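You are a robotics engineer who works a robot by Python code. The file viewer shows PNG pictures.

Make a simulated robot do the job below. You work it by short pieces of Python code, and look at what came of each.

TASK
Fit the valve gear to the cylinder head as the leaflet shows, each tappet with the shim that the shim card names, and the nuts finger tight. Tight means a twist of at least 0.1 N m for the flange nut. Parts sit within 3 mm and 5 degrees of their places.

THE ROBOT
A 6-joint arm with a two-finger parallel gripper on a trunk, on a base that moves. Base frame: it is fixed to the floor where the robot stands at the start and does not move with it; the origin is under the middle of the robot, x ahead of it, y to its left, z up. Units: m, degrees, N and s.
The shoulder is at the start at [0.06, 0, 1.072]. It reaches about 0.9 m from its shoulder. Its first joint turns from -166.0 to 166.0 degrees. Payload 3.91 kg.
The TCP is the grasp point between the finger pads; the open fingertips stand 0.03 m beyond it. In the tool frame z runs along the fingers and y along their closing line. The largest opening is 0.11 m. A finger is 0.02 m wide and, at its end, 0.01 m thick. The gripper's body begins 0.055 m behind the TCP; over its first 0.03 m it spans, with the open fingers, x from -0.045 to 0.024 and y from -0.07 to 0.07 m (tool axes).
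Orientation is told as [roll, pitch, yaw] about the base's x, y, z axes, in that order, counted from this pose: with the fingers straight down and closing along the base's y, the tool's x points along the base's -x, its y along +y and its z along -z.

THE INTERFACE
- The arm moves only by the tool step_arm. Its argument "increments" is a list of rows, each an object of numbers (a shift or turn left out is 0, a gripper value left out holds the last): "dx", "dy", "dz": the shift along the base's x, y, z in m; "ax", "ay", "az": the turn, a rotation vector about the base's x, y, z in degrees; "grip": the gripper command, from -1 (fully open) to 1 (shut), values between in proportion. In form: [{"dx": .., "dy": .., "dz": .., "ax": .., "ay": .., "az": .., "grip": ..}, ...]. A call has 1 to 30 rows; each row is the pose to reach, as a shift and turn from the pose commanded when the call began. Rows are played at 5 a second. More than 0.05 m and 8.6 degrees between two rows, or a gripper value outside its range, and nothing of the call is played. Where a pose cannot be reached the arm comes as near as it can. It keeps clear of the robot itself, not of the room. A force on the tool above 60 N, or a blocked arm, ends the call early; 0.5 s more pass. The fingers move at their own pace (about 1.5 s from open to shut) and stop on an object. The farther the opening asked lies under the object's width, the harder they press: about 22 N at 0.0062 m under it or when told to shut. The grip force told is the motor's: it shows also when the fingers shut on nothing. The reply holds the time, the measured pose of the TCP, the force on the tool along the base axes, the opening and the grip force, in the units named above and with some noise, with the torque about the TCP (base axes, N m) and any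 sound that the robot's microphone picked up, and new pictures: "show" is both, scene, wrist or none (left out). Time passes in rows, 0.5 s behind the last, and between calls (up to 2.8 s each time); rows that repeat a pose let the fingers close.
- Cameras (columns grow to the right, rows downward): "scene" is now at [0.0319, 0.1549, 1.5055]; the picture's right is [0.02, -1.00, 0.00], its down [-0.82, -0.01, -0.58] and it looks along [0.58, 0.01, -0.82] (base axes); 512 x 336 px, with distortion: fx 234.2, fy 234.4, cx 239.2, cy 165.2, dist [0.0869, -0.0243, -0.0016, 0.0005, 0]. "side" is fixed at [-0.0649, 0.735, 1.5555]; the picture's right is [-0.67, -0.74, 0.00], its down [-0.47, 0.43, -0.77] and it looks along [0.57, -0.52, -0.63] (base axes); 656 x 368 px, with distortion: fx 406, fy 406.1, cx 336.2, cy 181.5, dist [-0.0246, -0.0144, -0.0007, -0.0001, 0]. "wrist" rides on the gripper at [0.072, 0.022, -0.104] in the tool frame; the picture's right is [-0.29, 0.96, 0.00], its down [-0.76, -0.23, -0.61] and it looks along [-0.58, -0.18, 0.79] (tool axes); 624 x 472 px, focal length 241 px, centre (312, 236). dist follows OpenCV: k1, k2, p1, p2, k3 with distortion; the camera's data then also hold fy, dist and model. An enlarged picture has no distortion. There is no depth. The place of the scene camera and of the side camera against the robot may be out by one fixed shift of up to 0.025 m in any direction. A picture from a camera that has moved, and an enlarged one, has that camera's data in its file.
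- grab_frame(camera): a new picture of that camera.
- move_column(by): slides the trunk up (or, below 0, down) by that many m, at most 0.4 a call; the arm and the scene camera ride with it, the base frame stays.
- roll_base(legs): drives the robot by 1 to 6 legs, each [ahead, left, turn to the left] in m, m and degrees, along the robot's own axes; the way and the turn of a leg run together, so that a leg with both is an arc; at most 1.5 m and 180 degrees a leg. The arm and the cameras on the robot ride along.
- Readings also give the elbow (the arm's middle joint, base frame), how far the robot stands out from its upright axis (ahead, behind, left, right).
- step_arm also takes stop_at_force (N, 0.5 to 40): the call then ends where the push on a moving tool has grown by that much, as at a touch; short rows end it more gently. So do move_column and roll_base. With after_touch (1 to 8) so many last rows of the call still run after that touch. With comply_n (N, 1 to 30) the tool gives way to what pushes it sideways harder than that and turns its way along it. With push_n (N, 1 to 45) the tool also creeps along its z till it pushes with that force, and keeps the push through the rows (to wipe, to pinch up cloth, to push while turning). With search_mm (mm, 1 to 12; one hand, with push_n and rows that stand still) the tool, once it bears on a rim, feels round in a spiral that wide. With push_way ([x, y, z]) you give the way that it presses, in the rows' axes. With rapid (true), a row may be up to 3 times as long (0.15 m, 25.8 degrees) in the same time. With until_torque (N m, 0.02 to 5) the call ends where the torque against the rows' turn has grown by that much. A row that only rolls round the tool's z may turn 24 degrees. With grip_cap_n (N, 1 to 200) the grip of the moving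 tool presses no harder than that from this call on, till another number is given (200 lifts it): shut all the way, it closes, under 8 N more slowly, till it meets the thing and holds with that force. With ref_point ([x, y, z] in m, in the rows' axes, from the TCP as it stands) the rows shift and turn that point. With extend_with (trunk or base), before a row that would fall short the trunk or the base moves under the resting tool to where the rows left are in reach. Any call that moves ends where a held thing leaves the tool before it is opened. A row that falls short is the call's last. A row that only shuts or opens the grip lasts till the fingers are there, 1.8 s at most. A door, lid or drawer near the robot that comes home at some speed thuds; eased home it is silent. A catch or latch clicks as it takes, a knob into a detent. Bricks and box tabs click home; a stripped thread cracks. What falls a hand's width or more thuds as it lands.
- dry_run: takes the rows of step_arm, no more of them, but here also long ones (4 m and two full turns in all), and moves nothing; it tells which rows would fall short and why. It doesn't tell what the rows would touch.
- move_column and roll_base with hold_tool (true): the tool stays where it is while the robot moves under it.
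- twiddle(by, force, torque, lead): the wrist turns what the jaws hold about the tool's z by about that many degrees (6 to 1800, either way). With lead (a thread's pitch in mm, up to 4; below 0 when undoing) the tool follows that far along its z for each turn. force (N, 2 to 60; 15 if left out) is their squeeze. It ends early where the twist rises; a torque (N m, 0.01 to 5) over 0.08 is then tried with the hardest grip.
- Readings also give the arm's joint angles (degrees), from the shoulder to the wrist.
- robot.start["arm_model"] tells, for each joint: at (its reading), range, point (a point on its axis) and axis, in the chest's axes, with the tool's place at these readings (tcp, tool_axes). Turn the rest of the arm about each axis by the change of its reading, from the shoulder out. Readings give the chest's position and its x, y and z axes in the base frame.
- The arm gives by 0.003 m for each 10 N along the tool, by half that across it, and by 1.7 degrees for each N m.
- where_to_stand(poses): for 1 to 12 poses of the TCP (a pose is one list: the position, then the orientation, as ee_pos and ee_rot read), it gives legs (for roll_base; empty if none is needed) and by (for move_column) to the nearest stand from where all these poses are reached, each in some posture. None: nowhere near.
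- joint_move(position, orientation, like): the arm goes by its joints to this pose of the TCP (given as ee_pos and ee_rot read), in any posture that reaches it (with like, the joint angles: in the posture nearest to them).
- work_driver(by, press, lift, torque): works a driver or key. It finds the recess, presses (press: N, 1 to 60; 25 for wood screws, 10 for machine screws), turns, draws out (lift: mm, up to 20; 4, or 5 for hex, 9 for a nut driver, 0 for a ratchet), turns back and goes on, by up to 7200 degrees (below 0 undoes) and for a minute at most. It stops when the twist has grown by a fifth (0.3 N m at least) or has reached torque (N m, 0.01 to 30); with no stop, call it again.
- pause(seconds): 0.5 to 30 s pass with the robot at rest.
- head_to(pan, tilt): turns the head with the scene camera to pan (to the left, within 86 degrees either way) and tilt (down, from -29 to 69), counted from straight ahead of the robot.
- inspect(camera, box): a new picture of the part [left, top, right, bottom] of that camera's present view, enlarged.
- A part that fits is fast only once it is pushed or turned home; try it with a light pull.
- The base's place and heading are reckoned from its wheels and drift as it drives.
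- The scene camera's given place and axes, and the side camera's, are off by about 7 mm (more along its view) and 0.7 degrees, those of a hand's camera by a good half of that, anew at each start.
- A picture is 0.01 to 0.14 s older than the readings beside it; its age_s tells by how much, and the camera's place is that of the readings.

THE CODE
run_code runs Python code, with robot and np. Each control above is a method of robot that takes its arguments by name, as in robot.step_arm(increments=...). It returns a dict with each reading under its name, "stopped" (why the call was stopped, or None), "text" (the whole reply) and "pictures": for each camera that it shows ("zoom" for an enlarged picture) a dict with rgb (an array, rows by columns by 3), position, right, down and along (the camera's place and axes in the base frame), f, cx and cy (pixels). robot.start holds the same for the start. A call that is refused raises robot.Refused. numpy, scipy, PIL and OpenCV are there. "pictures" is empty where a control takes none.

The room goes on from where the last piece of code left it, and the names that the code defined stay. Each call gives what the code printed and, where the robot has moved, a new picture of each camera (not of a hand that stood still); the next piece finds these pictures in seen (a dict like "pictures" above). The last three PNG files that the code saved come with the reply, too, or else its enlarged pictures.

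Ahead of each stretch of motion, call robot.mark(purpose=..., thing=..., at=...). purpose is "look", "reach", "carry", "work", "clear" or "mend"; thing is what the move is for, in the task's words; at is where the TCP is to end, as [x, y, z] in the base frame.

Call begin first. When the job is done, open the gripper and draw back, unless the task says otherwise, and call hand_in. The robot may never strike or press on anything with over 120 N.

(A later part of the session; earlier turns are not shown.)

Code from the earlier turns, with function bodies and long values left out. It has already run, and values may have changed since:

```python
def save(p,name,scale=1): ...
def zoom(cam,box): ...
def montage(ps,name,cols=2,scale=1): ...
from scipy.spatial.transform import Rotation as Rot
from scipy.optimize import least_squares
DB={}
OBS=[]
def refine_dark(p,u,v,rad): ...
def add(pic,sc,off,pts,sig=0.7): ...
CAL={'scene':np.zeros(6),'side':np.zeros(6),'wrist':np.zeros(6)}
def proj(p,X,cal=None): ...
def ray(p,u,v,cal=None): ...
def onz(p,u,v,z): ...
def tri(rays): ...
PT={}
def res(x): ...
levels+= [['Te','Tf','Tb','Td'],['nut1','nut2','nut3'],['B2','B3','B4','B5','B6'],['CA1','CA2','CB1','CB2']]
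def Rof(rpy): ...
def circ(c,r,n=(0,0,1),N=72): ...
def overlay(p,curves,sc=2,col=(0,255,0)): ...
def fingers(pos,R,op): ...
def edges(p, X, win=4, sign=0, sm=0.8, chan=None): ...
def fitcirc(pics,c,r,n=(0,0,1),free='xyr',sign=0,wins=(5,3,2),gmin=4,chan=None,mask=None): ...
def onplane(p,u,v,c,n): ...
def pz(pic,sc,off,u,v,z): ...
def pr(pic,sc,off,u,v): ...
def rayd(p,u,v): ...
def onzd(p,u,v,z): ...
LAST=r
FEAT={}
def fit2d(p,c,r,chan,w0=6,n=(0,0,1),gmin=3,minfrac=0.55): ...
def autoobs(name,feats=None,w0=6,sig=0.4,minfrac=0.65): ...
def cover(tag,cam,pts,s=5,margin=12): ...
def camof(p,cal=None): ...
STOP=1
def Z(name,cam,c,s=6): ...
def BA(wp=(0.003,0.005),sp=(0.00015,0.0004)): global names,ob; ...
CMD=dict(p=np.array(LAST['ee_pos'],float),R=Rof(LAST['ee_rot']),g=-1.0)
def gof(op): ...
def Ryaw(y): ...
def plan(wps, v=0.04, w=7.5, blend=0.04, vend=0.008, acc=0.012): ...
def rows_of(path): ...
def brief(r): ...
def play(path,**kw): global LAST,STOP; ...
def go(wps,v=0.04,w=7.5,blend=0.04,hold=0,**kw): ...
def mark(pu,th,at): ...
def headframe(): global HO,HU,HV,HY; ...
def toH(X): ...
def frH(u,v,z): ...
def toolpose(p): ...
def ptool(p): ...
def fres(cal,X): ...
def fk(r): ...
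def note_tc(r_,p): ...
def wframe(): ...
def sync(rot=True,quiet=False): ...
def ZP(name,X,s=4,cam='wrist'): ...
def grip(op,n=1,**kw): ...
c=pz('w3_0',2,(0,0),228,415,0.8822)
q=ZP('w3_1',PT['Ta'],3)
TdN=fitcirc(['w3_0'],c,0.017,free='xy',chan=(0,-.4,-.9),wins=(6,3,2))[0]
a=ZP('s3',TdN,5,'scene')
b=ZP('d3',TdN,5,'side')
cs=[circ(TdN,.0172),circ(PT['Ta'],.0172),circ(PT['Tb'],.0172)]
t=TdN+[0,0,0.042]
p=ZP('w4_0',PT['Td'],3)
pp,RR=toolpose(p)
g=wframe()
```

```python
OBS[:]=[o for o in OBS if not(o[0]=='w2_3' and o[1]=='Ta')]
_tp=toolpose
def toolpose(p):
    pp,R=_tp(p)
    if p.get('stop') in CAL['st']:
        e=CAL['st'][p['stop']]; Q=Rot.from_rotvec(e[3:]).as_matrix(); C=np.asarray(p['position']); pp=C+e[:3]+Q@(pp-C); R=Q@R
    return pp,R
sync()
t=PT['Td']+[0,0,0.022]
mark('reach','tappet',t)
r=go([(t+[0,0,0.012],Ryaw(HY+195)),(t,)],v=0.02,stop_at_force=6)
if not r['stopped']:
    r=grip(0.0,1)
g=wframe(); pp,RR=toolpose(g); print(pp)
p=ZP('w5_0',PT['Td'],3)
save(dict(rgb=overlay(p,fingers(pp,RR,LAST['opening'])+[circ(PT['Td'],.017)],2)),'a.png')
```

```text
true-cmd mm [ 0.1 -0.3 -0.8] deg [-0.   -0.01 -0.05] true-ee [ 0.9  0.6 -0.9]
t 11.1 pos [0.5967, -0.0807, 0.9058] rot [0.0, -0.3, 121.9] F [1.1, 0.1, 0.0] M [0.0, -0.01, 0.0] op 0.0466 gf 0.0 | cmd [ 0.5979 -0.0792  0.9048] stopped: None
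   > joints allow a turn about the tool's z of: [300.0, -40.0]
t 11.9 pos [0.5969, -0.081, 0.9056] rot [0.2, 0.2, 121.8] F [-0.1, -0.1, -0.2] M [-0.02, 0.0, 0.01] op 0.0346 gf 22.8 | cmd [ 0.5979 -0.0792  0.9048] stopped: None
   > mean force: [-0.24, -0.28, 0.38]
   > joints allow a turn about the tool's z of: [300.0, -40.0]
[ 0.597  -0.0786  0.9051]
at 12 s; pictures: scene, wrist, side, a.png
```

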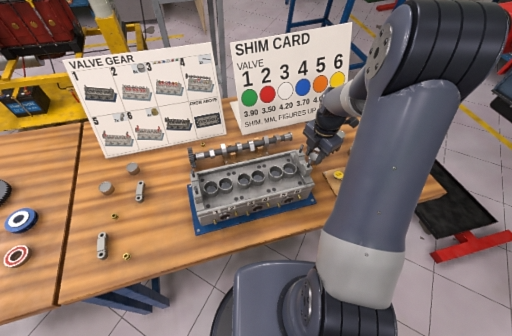

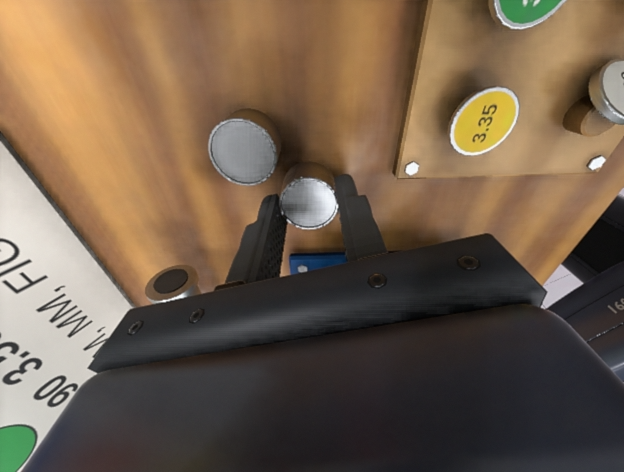

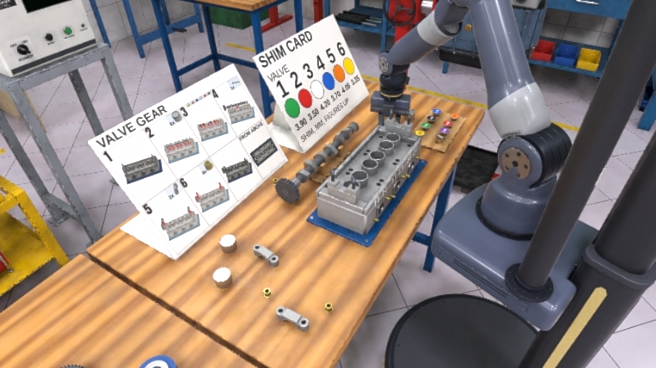

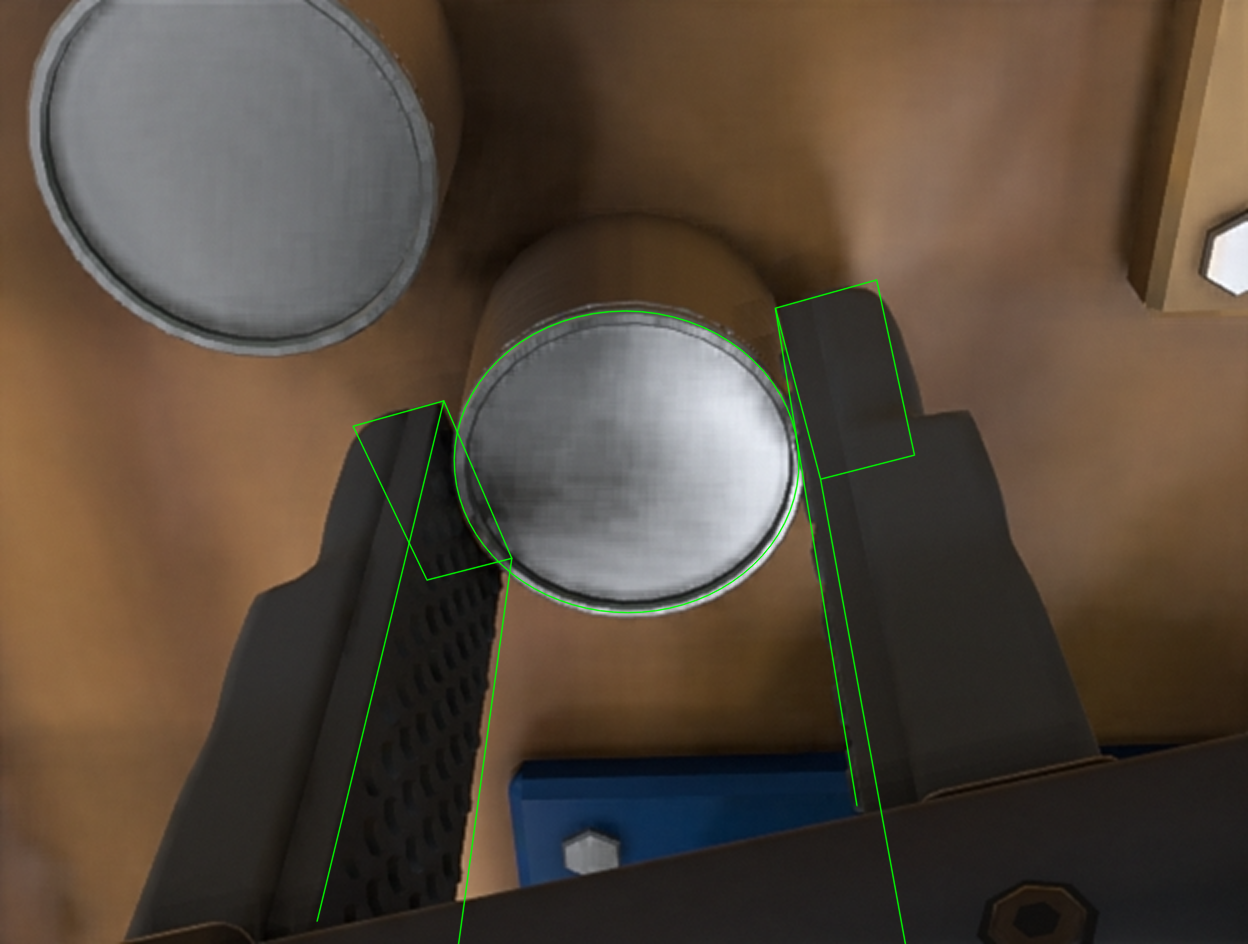

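```python
def held(name,c0,r,chan,free='xyz',wins=(8,4,2),gmin=3,n=(0,0,1)):
    pt=ptool(DB[name]); return fitcirc([pt],np.array(c0,float),r,n=n,free=free,chan=chan,wins=wins,gmin=gmin)
h=held('w5_0',[0,0,0.022],0.0170,(.3,-.4,-.9),free='xy'); print(h)
p=DB['w5_0']; print('bottom',[ (z,np.round(np.linalg.norm((pz('w5_0',2,(0,0),627,213,z)-PT['Td'])[:2]),4)) for z in (0.857,0.859,0.861)])
Rt=Ryaw(HY+180)
b=PT['B3']; t=b+[0,0,0.046+0.010]
mark('carry','tappet',b+[0,0,0.031])
c=CMD['p']
r=go([([c[0],c[1],1.10],),([b[0],b[1],1.10],Rt),(t,)],blend=0.06)
def locate(tag,feats,s=3,mg=45,w0=14,minfrac=0.4,prior=0.001):
    # fit this stop's pose correction on the known marks of the head
    nms=cover(tag,'wrist',[PT[k] for k in feats],s,mg); 
    for it,w in enumerate((w0,5)):
        for nm in nms: autoobs(nm,feats,w0=w,sig=0.6,minfrac=minfrac)
        oo=[o for o in OBS if o[0] in nms]
        def f(e):
            CAL['st'][STOP]=e; return np.r_[np.concatenate([(proj(DB[o[0]],PT[o[1]])-o[2:4])/0.7 for o in oo]),e[:3]/prior,e[3:]/0.001]
        s_=least_squares(f,np.zeros(6),x_scale=0.001,loss='soft_l1'); f(s_.x)
    print('marks',sorted({o[1] for o in oo}),'corr',np.round(s_.x*1000,2),'rms',np.round(np.sqrt(np.mean(s_.fun[:-6]**2)),2))
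    return nms
HF=[k for k in FEAT if k[0] in 'FNB' and len(k)==2]
for k in HF: FEAT[k]['r']=0.0178 if k[0]=='B' else 0.0059
nms=locate('w6',HF); sync()
p=ZP('w6_h',CMD['p']+CMD['R']@[0,0,0.03],3); h=held('w6_h',[0,0,0.022],0.0170,(.3,-.4,-.9),free='xy'); print(h)
pp,RR=toolpose(p); c=pp+RR@h[0]
save(dict(rgb=overlay(p,[circ(c,.017),circ(c+RR[:,2]*0.024,.0175),circ(PT['B3'],.0178),circ(PT['B4'],.0178)],2)),'a.png')
```

```text
(array([ 0.0005, -0.0003,  0.022 ]), np.float64(0.017), array([0., 0., 1.]), (54, 0.41))
bottom [(0.857, np.float64(0.0166)), (0.859, np.float64(0.0173)), (0.861, np.float64(0.0181))]
t 15.9 pos [0.457, 0.1526, 1.0124] rot [0.2, 0.1, 106.7] F [-0.7, -0.4, -1.0] M [-0.01, -0.02, -0.02] op 0.0346 gf 21.8 | cmd [0.4583 0.1528 1.0127] stopped: None
   > joints allow a turn about the tool's z of: [250.0, -90.0]
marks ['B2', 'B3', 'B4', 'B5', 'F4', 'F5', 'N2', 'N3', 'N4', 'N5'] corr [ 0.26 -0.24  0.56  0.16  0.18 -1.87] rms 0.46
true-cmd mm [-1.4  0.2 -0.1] deg [-0.29  0.12 -0.13] true-ee [-0.1  0.4  0.3]
(array([ 0.0006, -0.0004,  0.022 ]), np.float64(0.017), array([0., 0., 1.]), (65, 0.42))
at 16 s; pictures: scene, wrist, side, a.png
```

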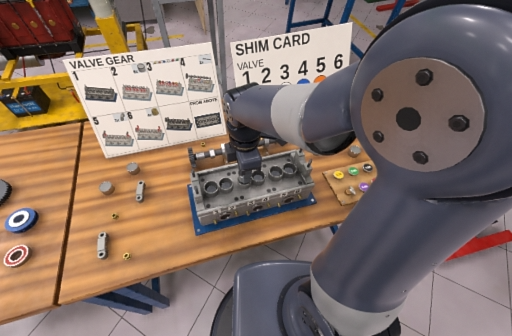

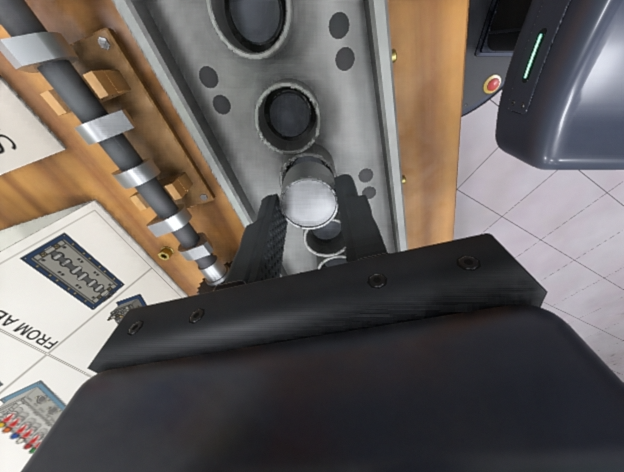

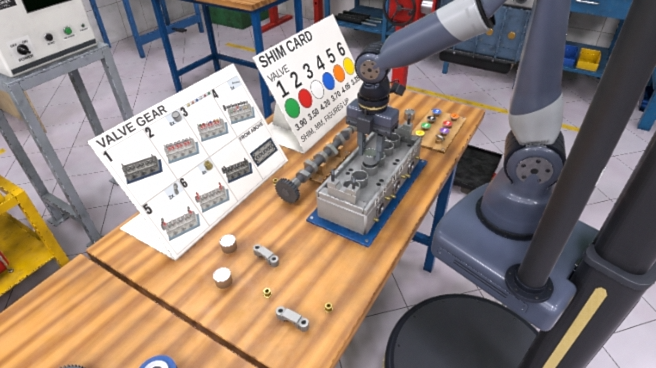

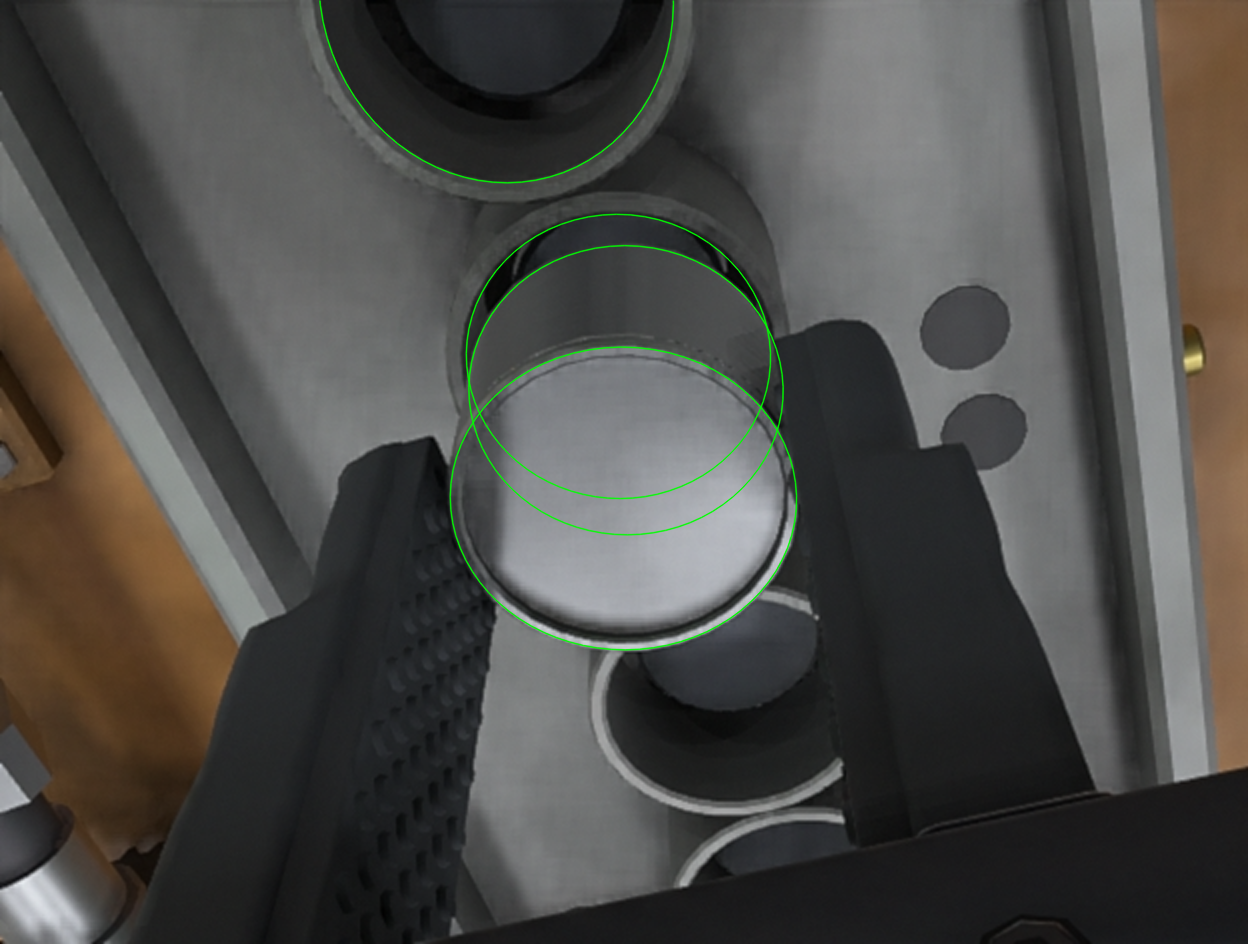

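```python
s=BA(sp=(0.0006,0.001)); headframe(); print(HO,HY)
sync(); h=held('w6_h',[0,0,0.022],0.0170,(.3,-.4,-.9),free='xy'); print(h)
def insert_tappet(b,h,Rt):
    t=b-Rt@np.array([h[0],h[1],0]); t[2]=b[2]+0.031
    mark('carry','tappet',t)
    return go([(t+[0,0,0.020],Rt),(t,)],v=0.005,blend=0.002,stop_at_force=6)
r=insert_tappet(PT['B3'],h[0],Ryaw(HY+180))
p=ZP('w7_h',CMD['p']+CMD['R']@[0,0,0.03],3); h=held('w7_h',[0,0,0.022],0.0170,(.3,-.4,-.9),free='xy'); print(h)
q=ZP('d7',PT['B3'],6,'side')
montage([p,q],'a.png',2,1.5)
```

```text
wrist [ 1.2376  0.4563  2.9546 -3.6527 -0.1289 -2.6417] +- [0.3298 0.3803 0.7155 1.0384 1.5191 1.8161] ep [-0.1117  0.4371  0.0793] rms 0.3655204707123557
0 [-0.13  0.04  0.44 -0.81 -0.11  1.35]
1 [ 0.19 -0.06 -0.69  1.07  0.26  0.79]
2 [ 0.22  0.62  0.2   0.24  0.07 -0.31]
3 [-0.38 -0.16  0.24  0.09  0.02  0.42]
4 [ 0.05 -0.29 -0.9  -0.09 -0.46 -1.09]
7 [ 0.07 -0.08  0.39  0.18  0.15 -1.06]
[0.464  0.1334 0.9566] -73.12231697017994
true-cmd mm [-0.2  0.2 -0.2] deg [ 0.   -0.    0.05] true-ee [-0.3  0.6  0.1]
(array([ 0.0006, -0.0004,  0.022 ]), np.float64(0.017), array([0., 0., 1.]), (65, 0.53))
t 17.2 pos [0.457, 0.1524, 1.0033] rot [-0.3, 0.0, 106.7] F [-0.1, 0.1, -1.2] M [0.03, 0.01, -0.01] op 0.0346 gf 21.9 | cmd [0.457  0.1524 1.0033] stopped: stopped in row 4: the force on the tool changed by as much as was asked; the commanded pose now lies on the row's line, as far along as the tool got
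   > joints allow a turn about the tool's z of: [250.0, -90.0]
   > stopped in row 4: the force on the tool changed by as much as was asked; the commanded pose now lies on the row's line, as far along as the tool got
(array([ 0.0006, -0.0004,  0.022 ]), np.float64(0.017), array([0., 0., 1.]), (64, 0.54))
at 17 s; pictures: scene, wrist, side, a.png
```

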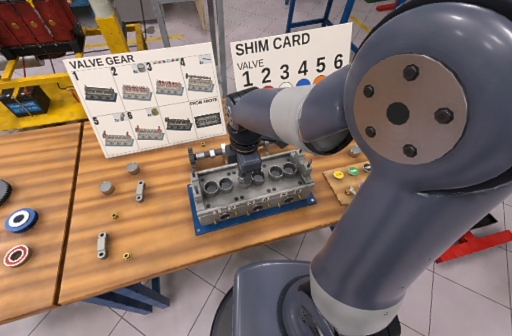

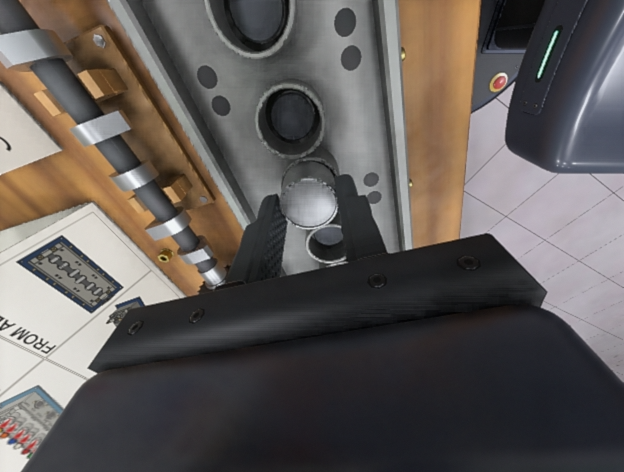

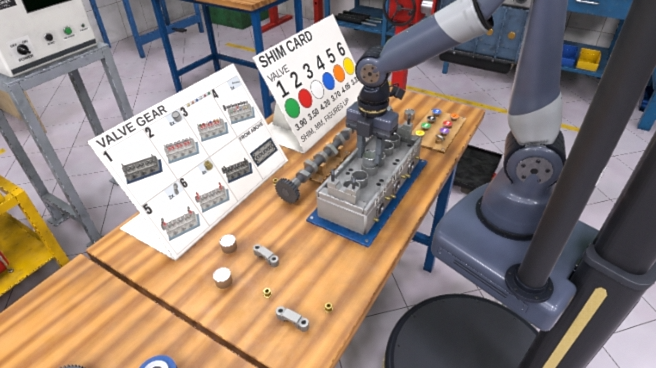

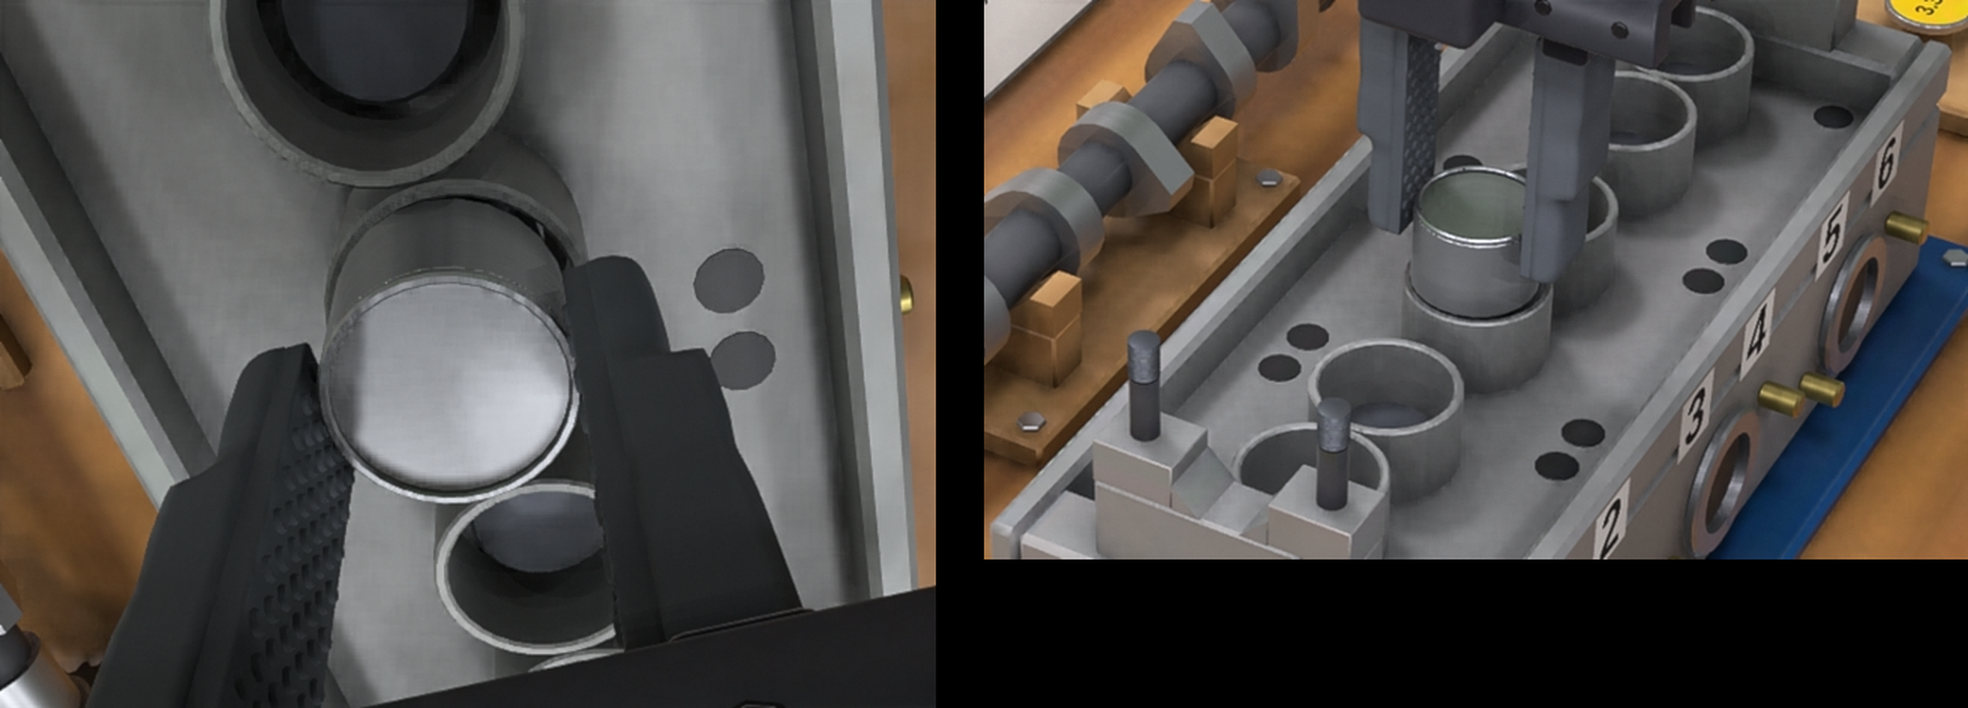

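```python
nms=locate('w7',HF); print(CMD['p']); sync()
p=DB['w7_h']; pp,RR=toolpose(p); c=pp+RR@h[0]; bt=c+RR[:,2]*0.024
print('tool',pp,np.degrees(Rot.from_matrix(RR@Ryaw(HY+180).T).as_rotvec()),'top',toH(c)-toH(PT['B3']),'bottom',toH(bt)-toH(PT['B3']))
cs=[circ(c,.017),circ(bt,.0175),circ(PT['B3'],.0178)]
montage([overlay(p,cs,2),overlay(DB['d7'],cs,2)],'a.png',2)
```

```text
marks ['B2', 'B4', 'F4', 'F5', 'N2', 'N3', 'N4', 'N5'] corr [-0.14 -1.38 -0.23 -0.23 -0.19  1.08] rms 0.21
[0.457  0.1524 1.0033]
true-cmd mm [1.5 0.8 0.3] deg [ 0.2  -0.29 -0.14] true-ee [1.5 0.8 0.3]
tool [0.4585 0.1532 1.0036] [ 0.2015 -0.2947 -0.1362] top [0.0005 0.001  0.0251] bottom [0.0005 0.0011 0.0011]
at 17 s; pictures: none, as the robot has not moved
```

View /workdir/runs/start0/a.png

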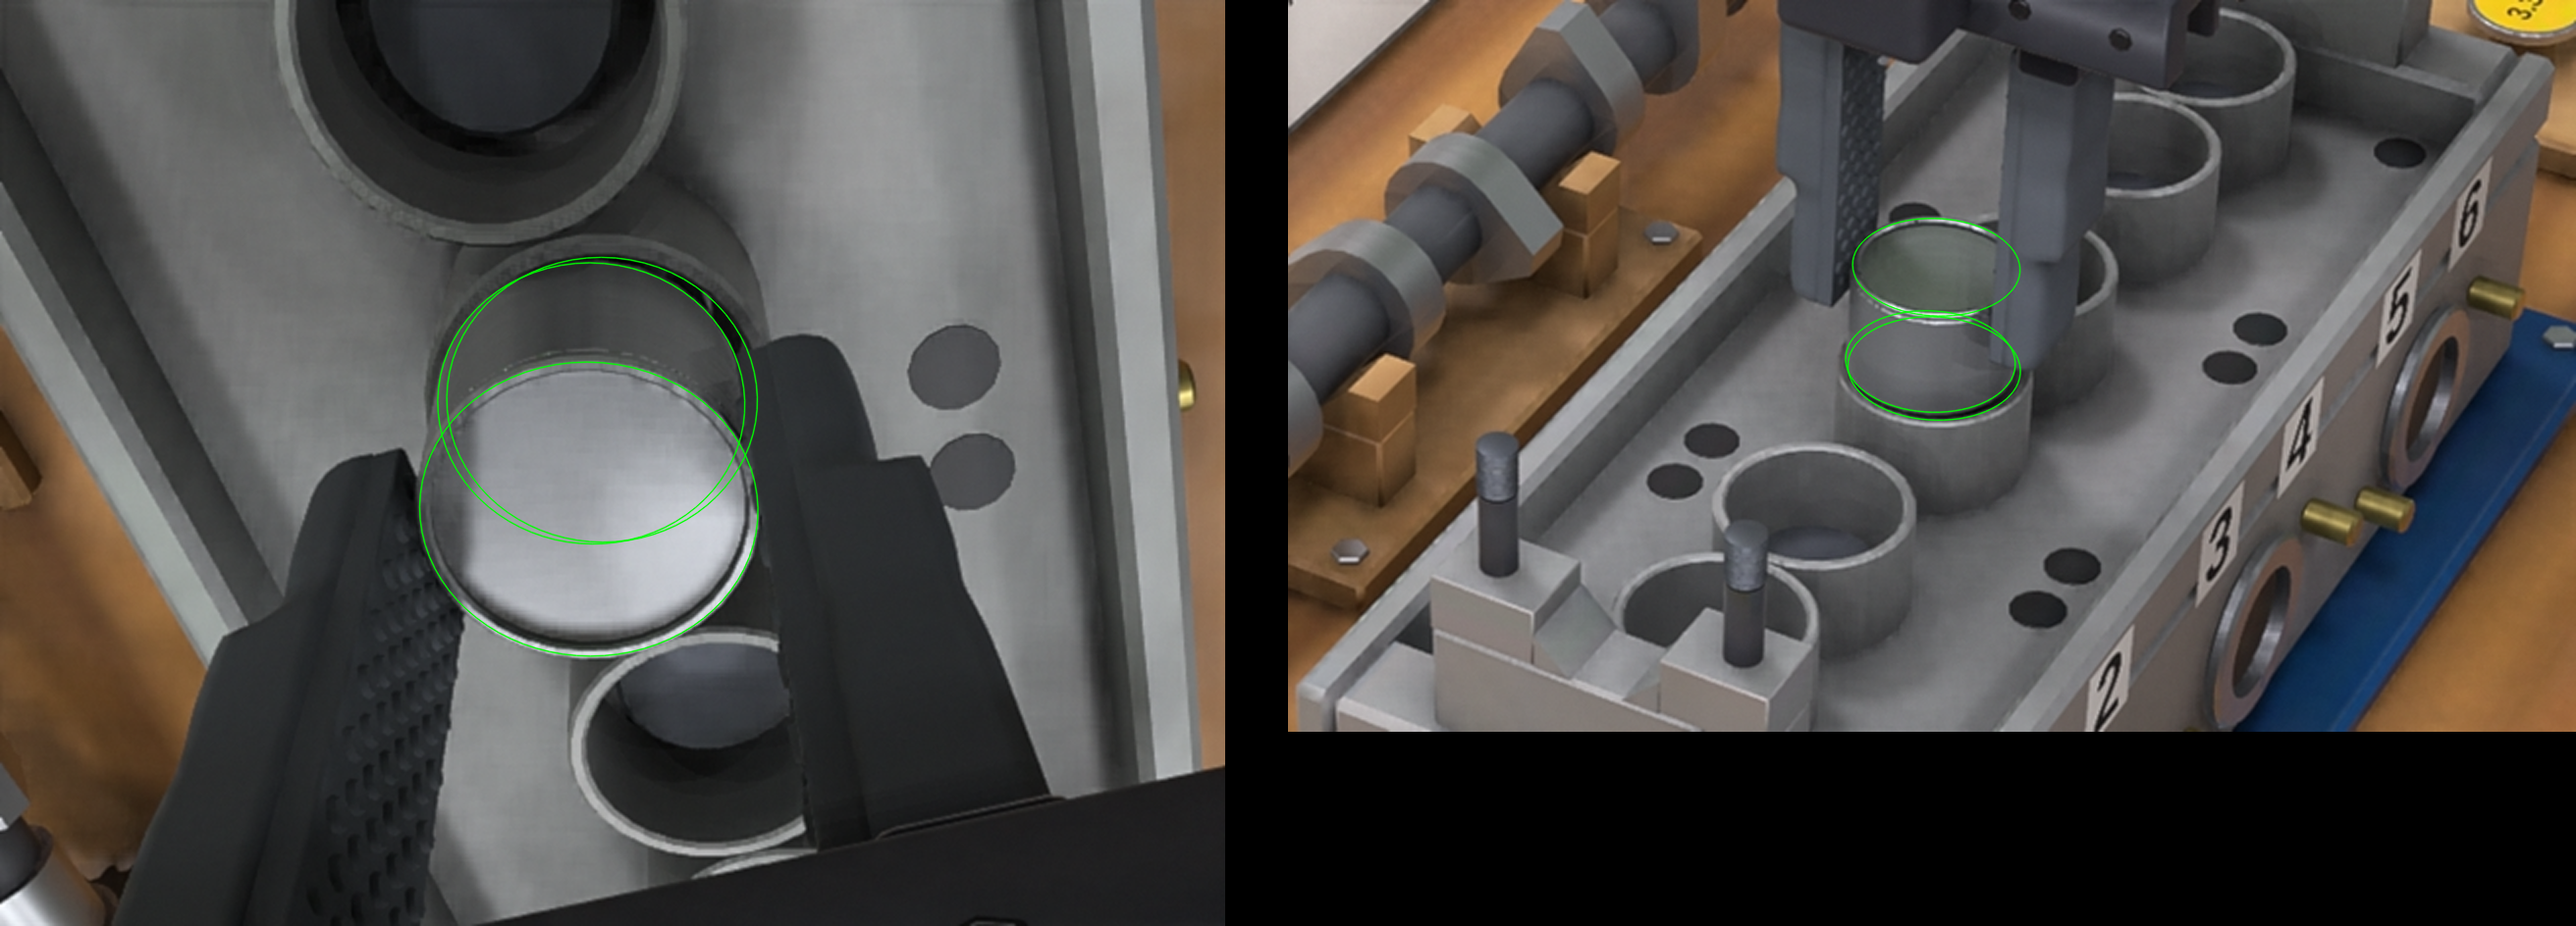

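```python
d=PT['B3']-bt; d[2]=0
t=CMD['p']+d; t2=t.copy(); t2[2]=PT['B3'][2]+0.0315
mark('carry','tappet',t2)
path=[(t+[0,0,0.0003],CMD['R'],CMD['g'])]+[(t+(t2-t)*a,CMD['R'],CMD['g']) for a in (0.1,0.25,0.5,0.75,1.0)]
r=play(path,stop_at_force=6)
nms=locate('w8',HF); print(CMD['p']); sync()
p=ZP('w8_h',CMD['p']+CMD['R']@[0,0,0.03],3); h=held('w8_h',[0,0,0.022],0.0170,(.3,-.4,-.9),free='xy'); print(h)
pp,RR=toolpose(p); c=pp+RR@h[0]; bt=c+RR[:,2]*0.024
print('tool',pp,np.degrees(Rot.from_matrix(RR@Ryaw(HY+180).T).as_rotvec()),'top',toH(c)-toH(PT['B3']),'bottom',toH(bt)-toH(PT['B3']))
q=ZP('d8',PT['B3'],6,'side')
montage([p,q],'a.png',2,1.3)
```

```text
t 19.2 pos [0.4564, 0.1541, 0.99] rot [-0.3, 0.1, 106.7] F [0.8, -1.3, 1.6] M [-0.03, 0.04, 0.0] op 0.0346 gf 22.0 | cmd [0.4564 0.1541 0.99  ] stopped: stopped in row 6: the force on the tool changed by as much as was asked; the commanded pose now lies on the row's line, as far along as the tool got
   > joints allow a turn about the tool's z of: [250.0, -90.0]
   > stopped in row 6: the force on the tool changed by as much as was asked; the commanded pose now lies on the row's line, as far along as the tool got
marks ['B2', 'B3', 'B4', 'F4', 'F5', 'N2', 'N3', 'N4', 'N5'] corr [-0.14 -0.12  1.31 -0.17 -0.24  0.05] rms 0.38
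[0.4564 0.1541 0.99  ]
true-cmd mm [ 0.6 -0.5 -0.1] deg [-0.05  0.    0.04] true-ee [ 0.6 -0.5 -0.1]
(array([ 0.0005, -0.0004,  0.022 ]), np.float64(0.017), array([0., 0., 1.]), (61, 0.52))
tool [0.457  0.1536 0.9899] [ 0.1498 -0.2926 -0.1004] top [-0.0005 -0.0004  0.0113] bottom [-0.0005 -0.0002 -0.0127]
at 19 s; pictures: scene, wrist, side, a.png
```

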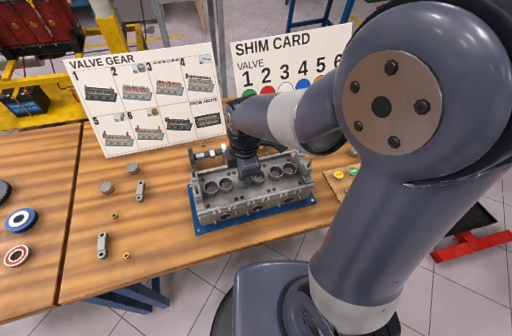

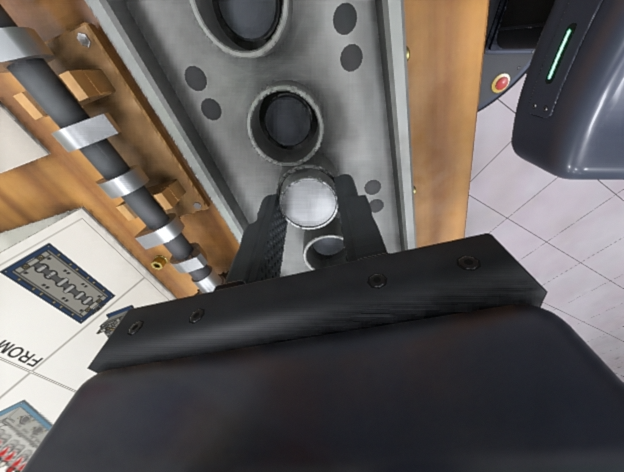

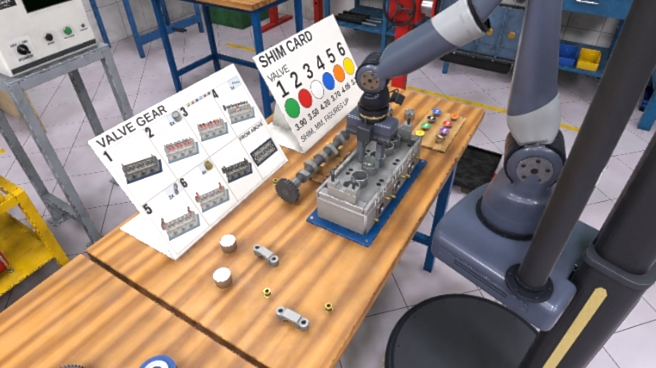

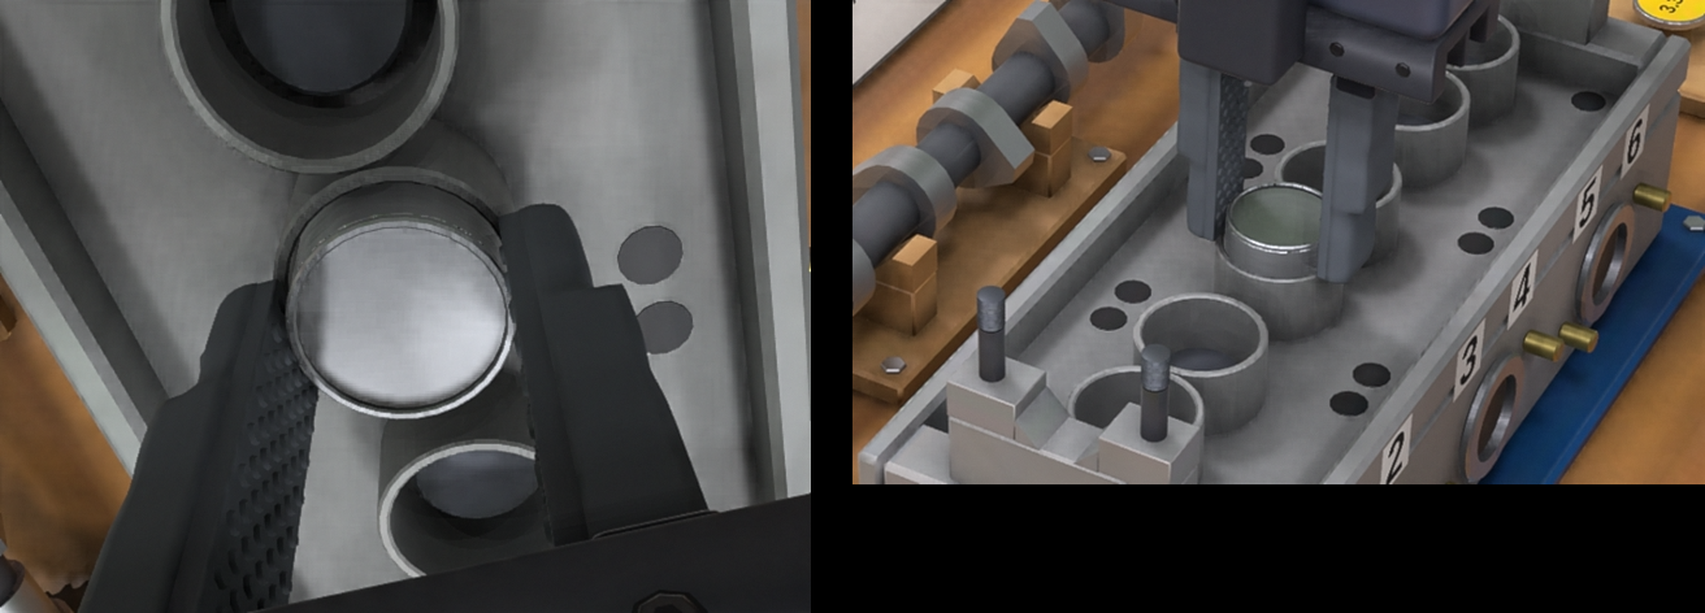

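```python
mark('clear','tappet',CMD['p'])
r=grip(0.046,1)
nms=locate('w9',HF); sync()
p=ZP('w9_h',PT['B3'],3); q=ZP('d9',PT['B3'],6,'side')
f=fitcirc([p,q],PT['B3']+[0,0,0.007],0.017,free='z',chan=(.3,-.4,-.9),wins=(12,6,3)); print(f[0]-PT['B3'],f)
cs=[circ(f[0],.017)]
montage([overlay(p,cs,1.4),overlay(q,cs,1.4)],'a.png',2)
```

```text
t 19.8 pos [0.4568, 0.1539, 0.9895] rot [-0.3, 0.1, 106.7] F [-0.3, -0.5, -0.3] M [-0.02, 0.05, 0.04] op 0.0463 gf 0.0 | cmd [0.457  0.1536 0.9899] stopped: None
   > mean force: [0.08, -0.22, 0.24]
   > joints allow a turn about the tool's z of: [250.0, -90.0]
marks ['B2', 'B3', 'B4', 'F2', 'F4', 'F5', 'N3', 'N4', 'N5'] corr [-0.12 -0.14  1.22 -0.14 -0.34 -0.05] rms 6.02
true-cmd mm [ 0.4 -0.2 -0.5] deg [-0.04  0.03  0.  ] true-ee [ 0.5 -0.4 -0.1]
[0.     0.     0.0094] (array([0.4581, 0.1529, 0.9659]), np.float64(0.017), array([0., 0., 1.]), (135, 0.9))
at 20 s; pictures: scene, wrist, side, a.png
```

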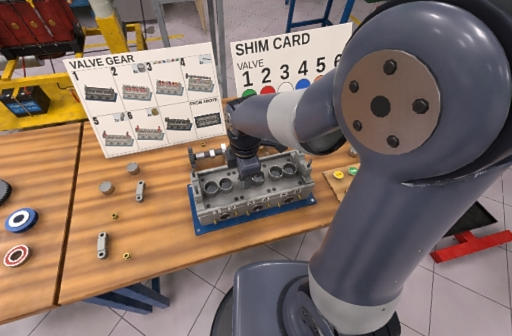

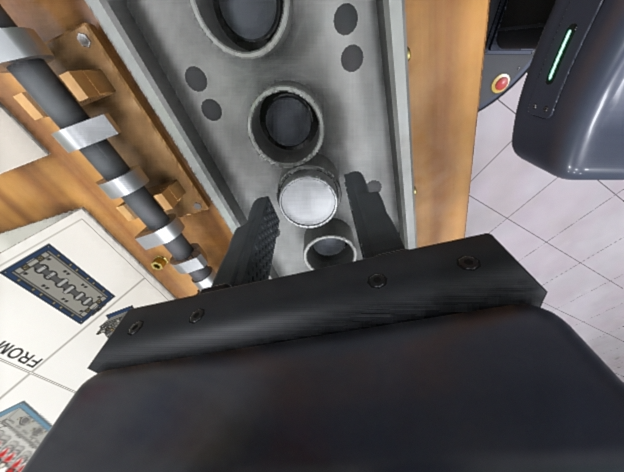

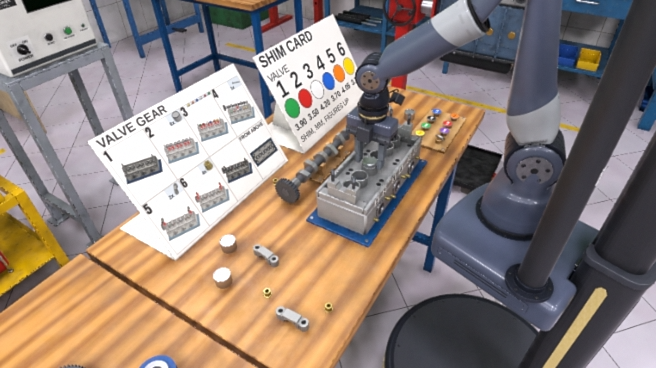

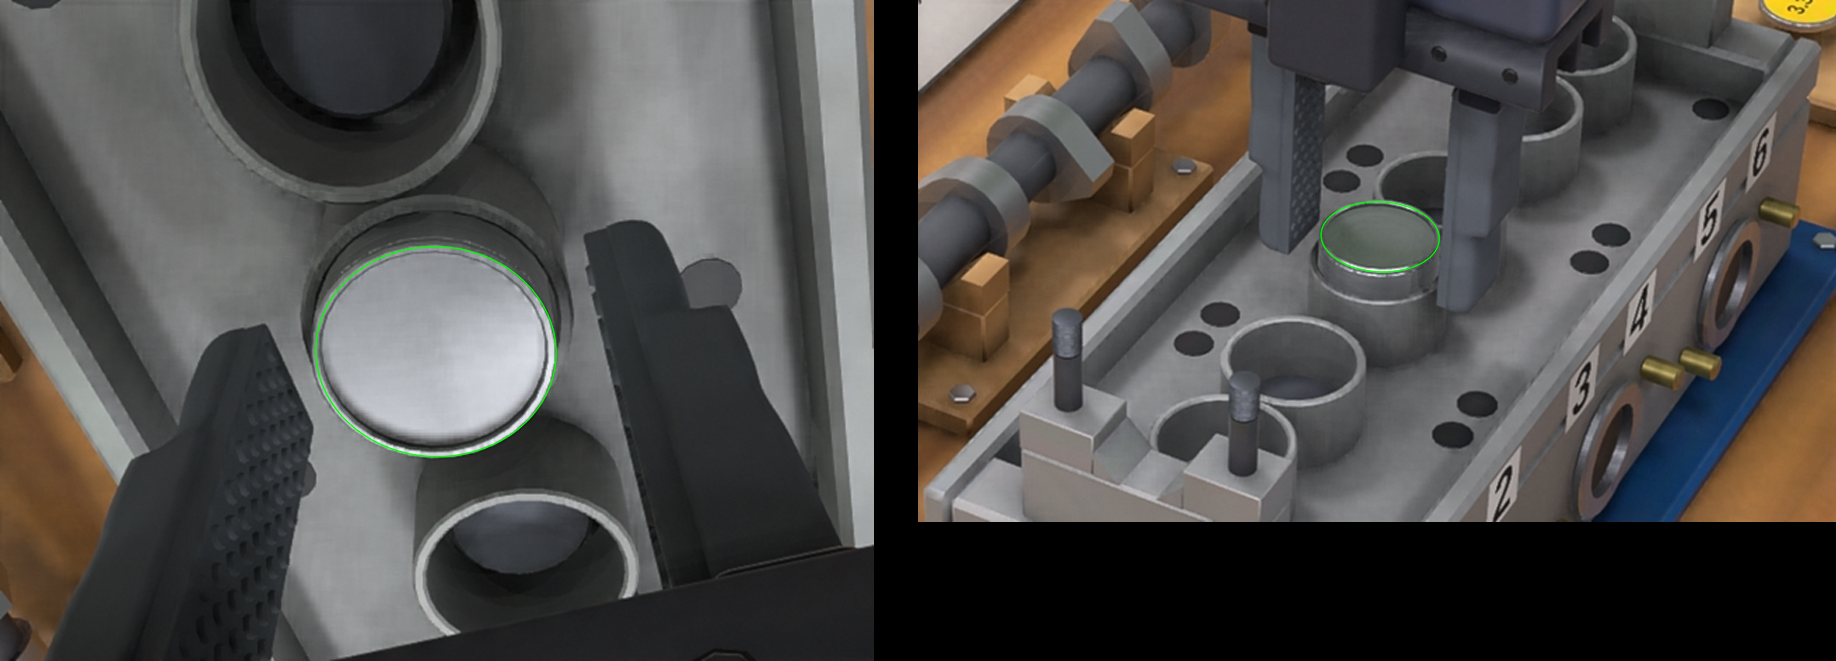

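```python
OBS[:]=[o for o in OBS if not o[0].startswith('w9') and not(o[0][:2] in('w7','w8') and o[1]=='B3')]
p4=ZP('w9_4',PT['B4']-[0,0,.012],3); p2=ZP('w9_2b',PT['B2']-[0,0,.012],5)
f=fitcirc([p4],PT['B4']-[0,0,0.017],0.0135,free='zr',chan=(-.5,-.5,-.7),wins=(8,4,2),gmin=1); print(f[0]-PT['B4'],f)
def mk(p,X):
    C,_=camof(p); d=X-C; k=min(['B%d'%i for i in range(1,7)],key=lambda k:np.linalg.norm(PT[k]-X.mean(0))); Y=C+d*((PT[k][2]-C[2])/d[:,2])[:,None]; return np.linalg.norm((Y-PT[k])[:,:2],axis=1)<0.0168
for k,ps in (('B4',[p4,'w_3','s1_2']),('B2',[p2,'w_2','s_hl']),('B5',['w1_3','s1_2'])):
    f=fitcirc(ps,PT[k]-[0,0,0.017],0.0135,free='zr',chan=(-.5,-.5,-.7),wins=(5,3,2),gmin=1,mask=mk); print(k,f[0]-PT[k],f[1:])
def br(im,g=0.6): return (255*(np.asarray(im)/255.)**g).astype(np.uint8)
montage([br(overlay(p4,[],1.5)),br(overlay(p2,[circ(PT['B2']-[0,0,0.016],0.0135)],1.5))],'a.png',2)
```

```text
[ 0.     0.    -0.016] (array([0.47  , 0.1138, 0.9406]), np.float64(0.012960280140525502), array([0., 0., 1.]), (72, 0.25))
B4 [ 0.      0.     -0.0159] (np.float64(0.012959490072854633), array([0., 0., 1.]), (145, 0.26))
B2 [ 0.      0.     -0.0153] (np.float64(0.012840252855166732), array([0., 0., 1.]), (106, 0.25))
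B5 [ 0.      0.     -0.0161] (np.float64(0.012867514048660733), array([0., 0., 1.]), (82, 0.25))
at 20 s; pictures: a.png
```

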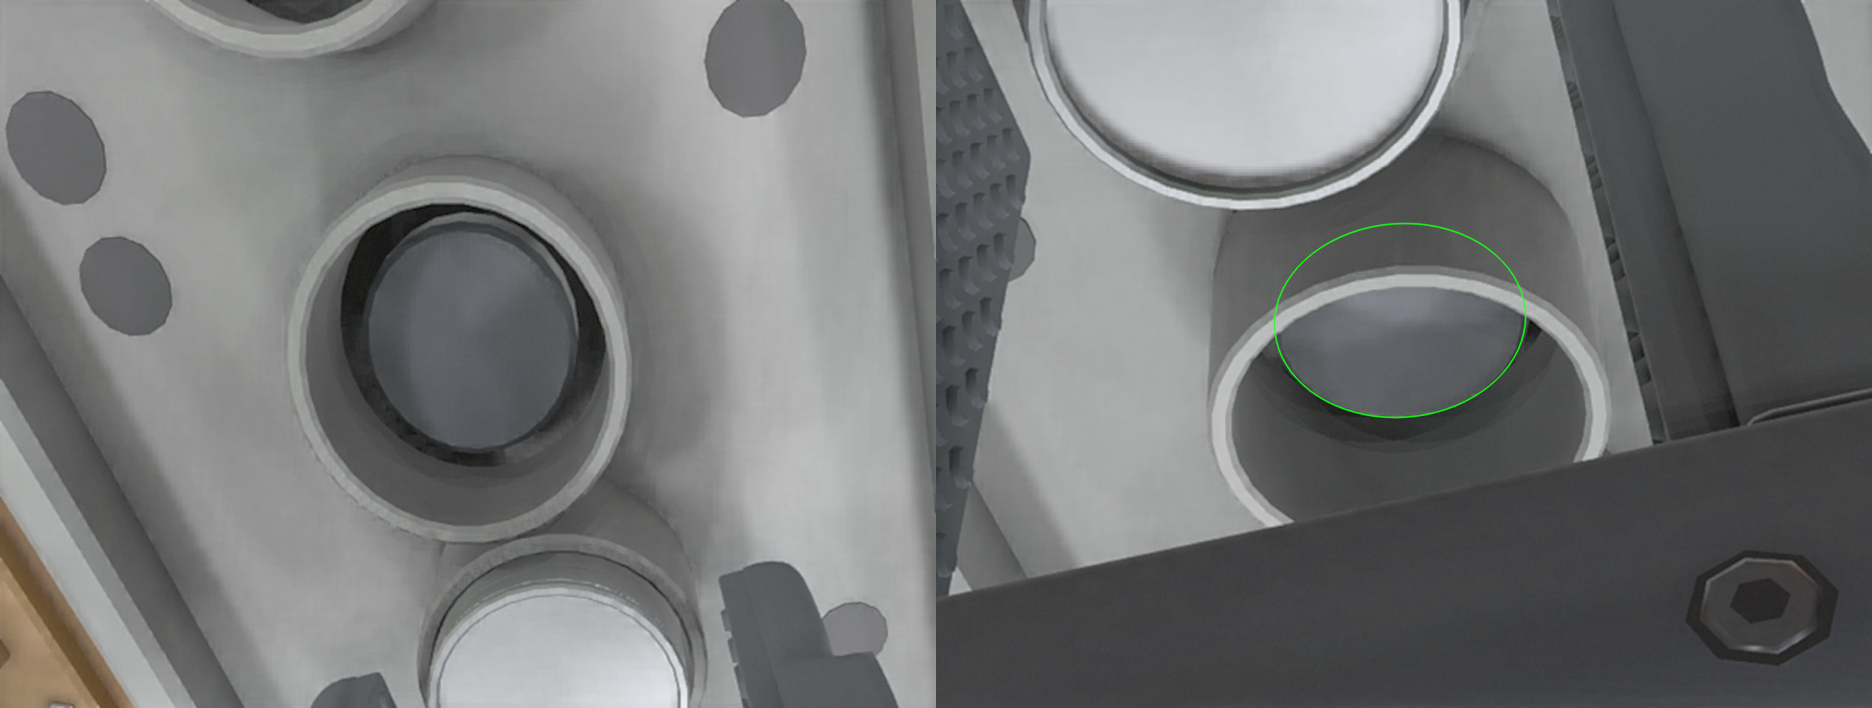

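```python
import re
def brief(r):
    print('t',r.get('time_s'),'pos',r['ee_pos'],'rot',r['ee_rot'],'F',r['ft_force'],'M',r['moment'],'op',r['opening'],'gf',r['grasp_force'],'| cmd',np.round(CMD['p'],4))
    known=('time_s','ee_pos','ee_rot','ft_force','moment','opening','grasp_force','joint angles','elbow','trunk travel','robot x','stands out','chest ','head pan','joints allow')
    for l in r['text'].split('\n'):
        if l.strip() and not l.startswith(known): print('   >',l)
def play(path,**kw):
    global LAST,STOP
    while path:
        k=len(path) if len(path)<=30 else (len(path)+1)//2 if len(path)<=60 else 30
        part,path=path[:k],path[k:]; start=(CMD['p'].copy(),CMD['R'],CMD['g'])
        r=robot.step_arm(increments=rows_of(part),**kw); LAST=r; STOP+=1
        CMD.update(p=part[-1][0].copy(),R=part[-1][1],g=part[-1][2])
        if r['stopped'] or 'push_n' in kw or 'comply_n' in kw:
            m=(np.array(r['ee_pos'],float)+_tp(wframe())[0])/2
            mm=re.search(r'row (\d+)',r['stopped'] or '')
            if mm and "on the row's line" in r['stopped']:
                i=int(mm.group(1))-1; full=[start]+part; best=None
                for j in range(0,min(i+1,len(part))):
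                    a,b=full[j][0],full[j+1][0]; L=max((b-a)@(b-a),1e-12); u=np.clip((m-a)@(b-a)/L,0,1); q=a+u*(b-a)
                    if best is None or np.linalg.norm(q-m)<=best[0]: best=(np.linalg.norm(q-m),q,j)
                CMD.update(p=best[1],R=part[best[2]][1],g=part[i][2])
            else: CMD.update(p=m)
        brief(r)
        if r['stopped']: break
    return r
def err(g=None):
    p,R=toolpose(g or wframe()); return p-CMD['p'],np.degrees(Rot.from_matrix(R@CMD['R'].T).as_rotvec())
def line(a,b,steps,R=None,g=None):
    return [(a+(b-a)*s,CMD['R'] if R is None else R,CMD['g'] if g is None else g) for s in steps]
def go_soft(wps,tail=0.012,**kw):
    # flowing path whose last stretch comes straight down slowly
    path=plan(wps[:-1]+[(np.asarray(wps[-1][0])+[0,0,tail],)+tuple(wps[-1][1:])],v=kw.pop('v',0.04),w=kw.pop('w',7.5),blend=kw.pop('blend',0.06),vend=0.016)
    e=path[-1]; path+=[(e[0]-[0,0,tail*s],e[1],e[2]) for s in (0.5,0.83,1.0)]
    return play(path,**kw)
TCH=(.3,-.4,-.9)
def see_round(name,X,r,chan,s=3,wins=(14,7,3,2)):
    p=ZP(name,X,s); f=fitcirc([p],X,r,free='xy',chan=chan,wins=wins,gmin=3); return p,f
def hover_tappet(k,over=1.065,R=None,via=[]):
    X=PT[k].copy(); X[2]=0.8830; c=CMD['p']; R=Ryaw(HY+180) if R is None else R
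    mark('clear','tappet',[c[0],c[1],over]); mark('reach','tappet',X+[0,0,0.022])
    r=go_soft([([c[0],c[1],over],)]+via+[([X[0],X[1],over],R,0.047),(X+[0,0,0.042],)])
    p,f=see_round('h%d'%STOP,X,0.017,TCH); print('seen-known mm',np.round((f[0]-X)*1000,1),f[3],'err',[np.round(a,4) for a in err()])
    return p,f
def take_tappet(p,f):
    e=err()[0]; t=f[0]-e*[0.7,0.7,0.4]+[0,0,0.022]
    r=play(line(CMD['p'],t+[0,0,0.012],[0.5,1])+line(t+[0,0,0.012],t,[0.42,0.8,1]),stop_at_force=6)
    if r['stopped']: return False
    r=grip(0.0,1); return abs(r['opening']-0.0346)<0.001
for k in ('Tc','nut4'):
    PT[k]=pz('d_hr',1.5,(984,559.5),*{'Tc':(1447,727,0.883),'nut4':(1324,657,0.869)}[k])
print(PT['Tc'],PT['nut4'])
CMD['R']=Ryaw(HY+180)
p,f=hover_tappet('Ta')
ok=f[3][0]>55 and f[3][1]<0.8 and np.linalg.norm(f[0]-PT['Ta'])<0.004
if ok: print(take_tappet(p,f))
pp,RR=toolpose(p); save(dict(rgb=overlay(p,[circ(f[0],.017)],1)),'a.png')
```

```text
[ 0.7002 -0.1874  0.883 ] [ 0.7869 -0.2134  0.869 ]
t 24.0 pos [0.6385, -0.1014, 0.9257] rot [-0.2, 0.1, 106.7] F [0.2, 0.7, -0.4] M [-0.03, -0.01, 0.03] op 0.0463 gf 0.1 | cmd [ 0.6384 -0.1001  0.925 ]
seen-known mm [-0.1  0.9  0. ] (68, 0.23) err [array([-0.0003,  0.0006,  0.0006]), array([ 0.18  , -0.2632, -0.1498])]
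t 25.4 pos [0.6387, -0.1008, 0.9054] rot [-0.3, 0.1, 106.7] F [0.2, 0.9, -0.2] M [-0.03, 0.0, 0.0] op 0.0463 gf 0.1 | cmd [ 0.6384 -0.0997  0.9047]
t 25.9 pos [0.6384, -0.1006, 0.9057] rot [-0.2, 0.1, 106.7] F [0.8, 0.5, 1.0] M [-0.01, 0.01, -0.02] op 0.0346 gf 22.4 | cmd [ 0.6384 -0.0997  0.9047]
   > mean force: [0.41, -0.22, 0.39]
True
at 26 s; pictures: scene, wrist, side, a.png
```

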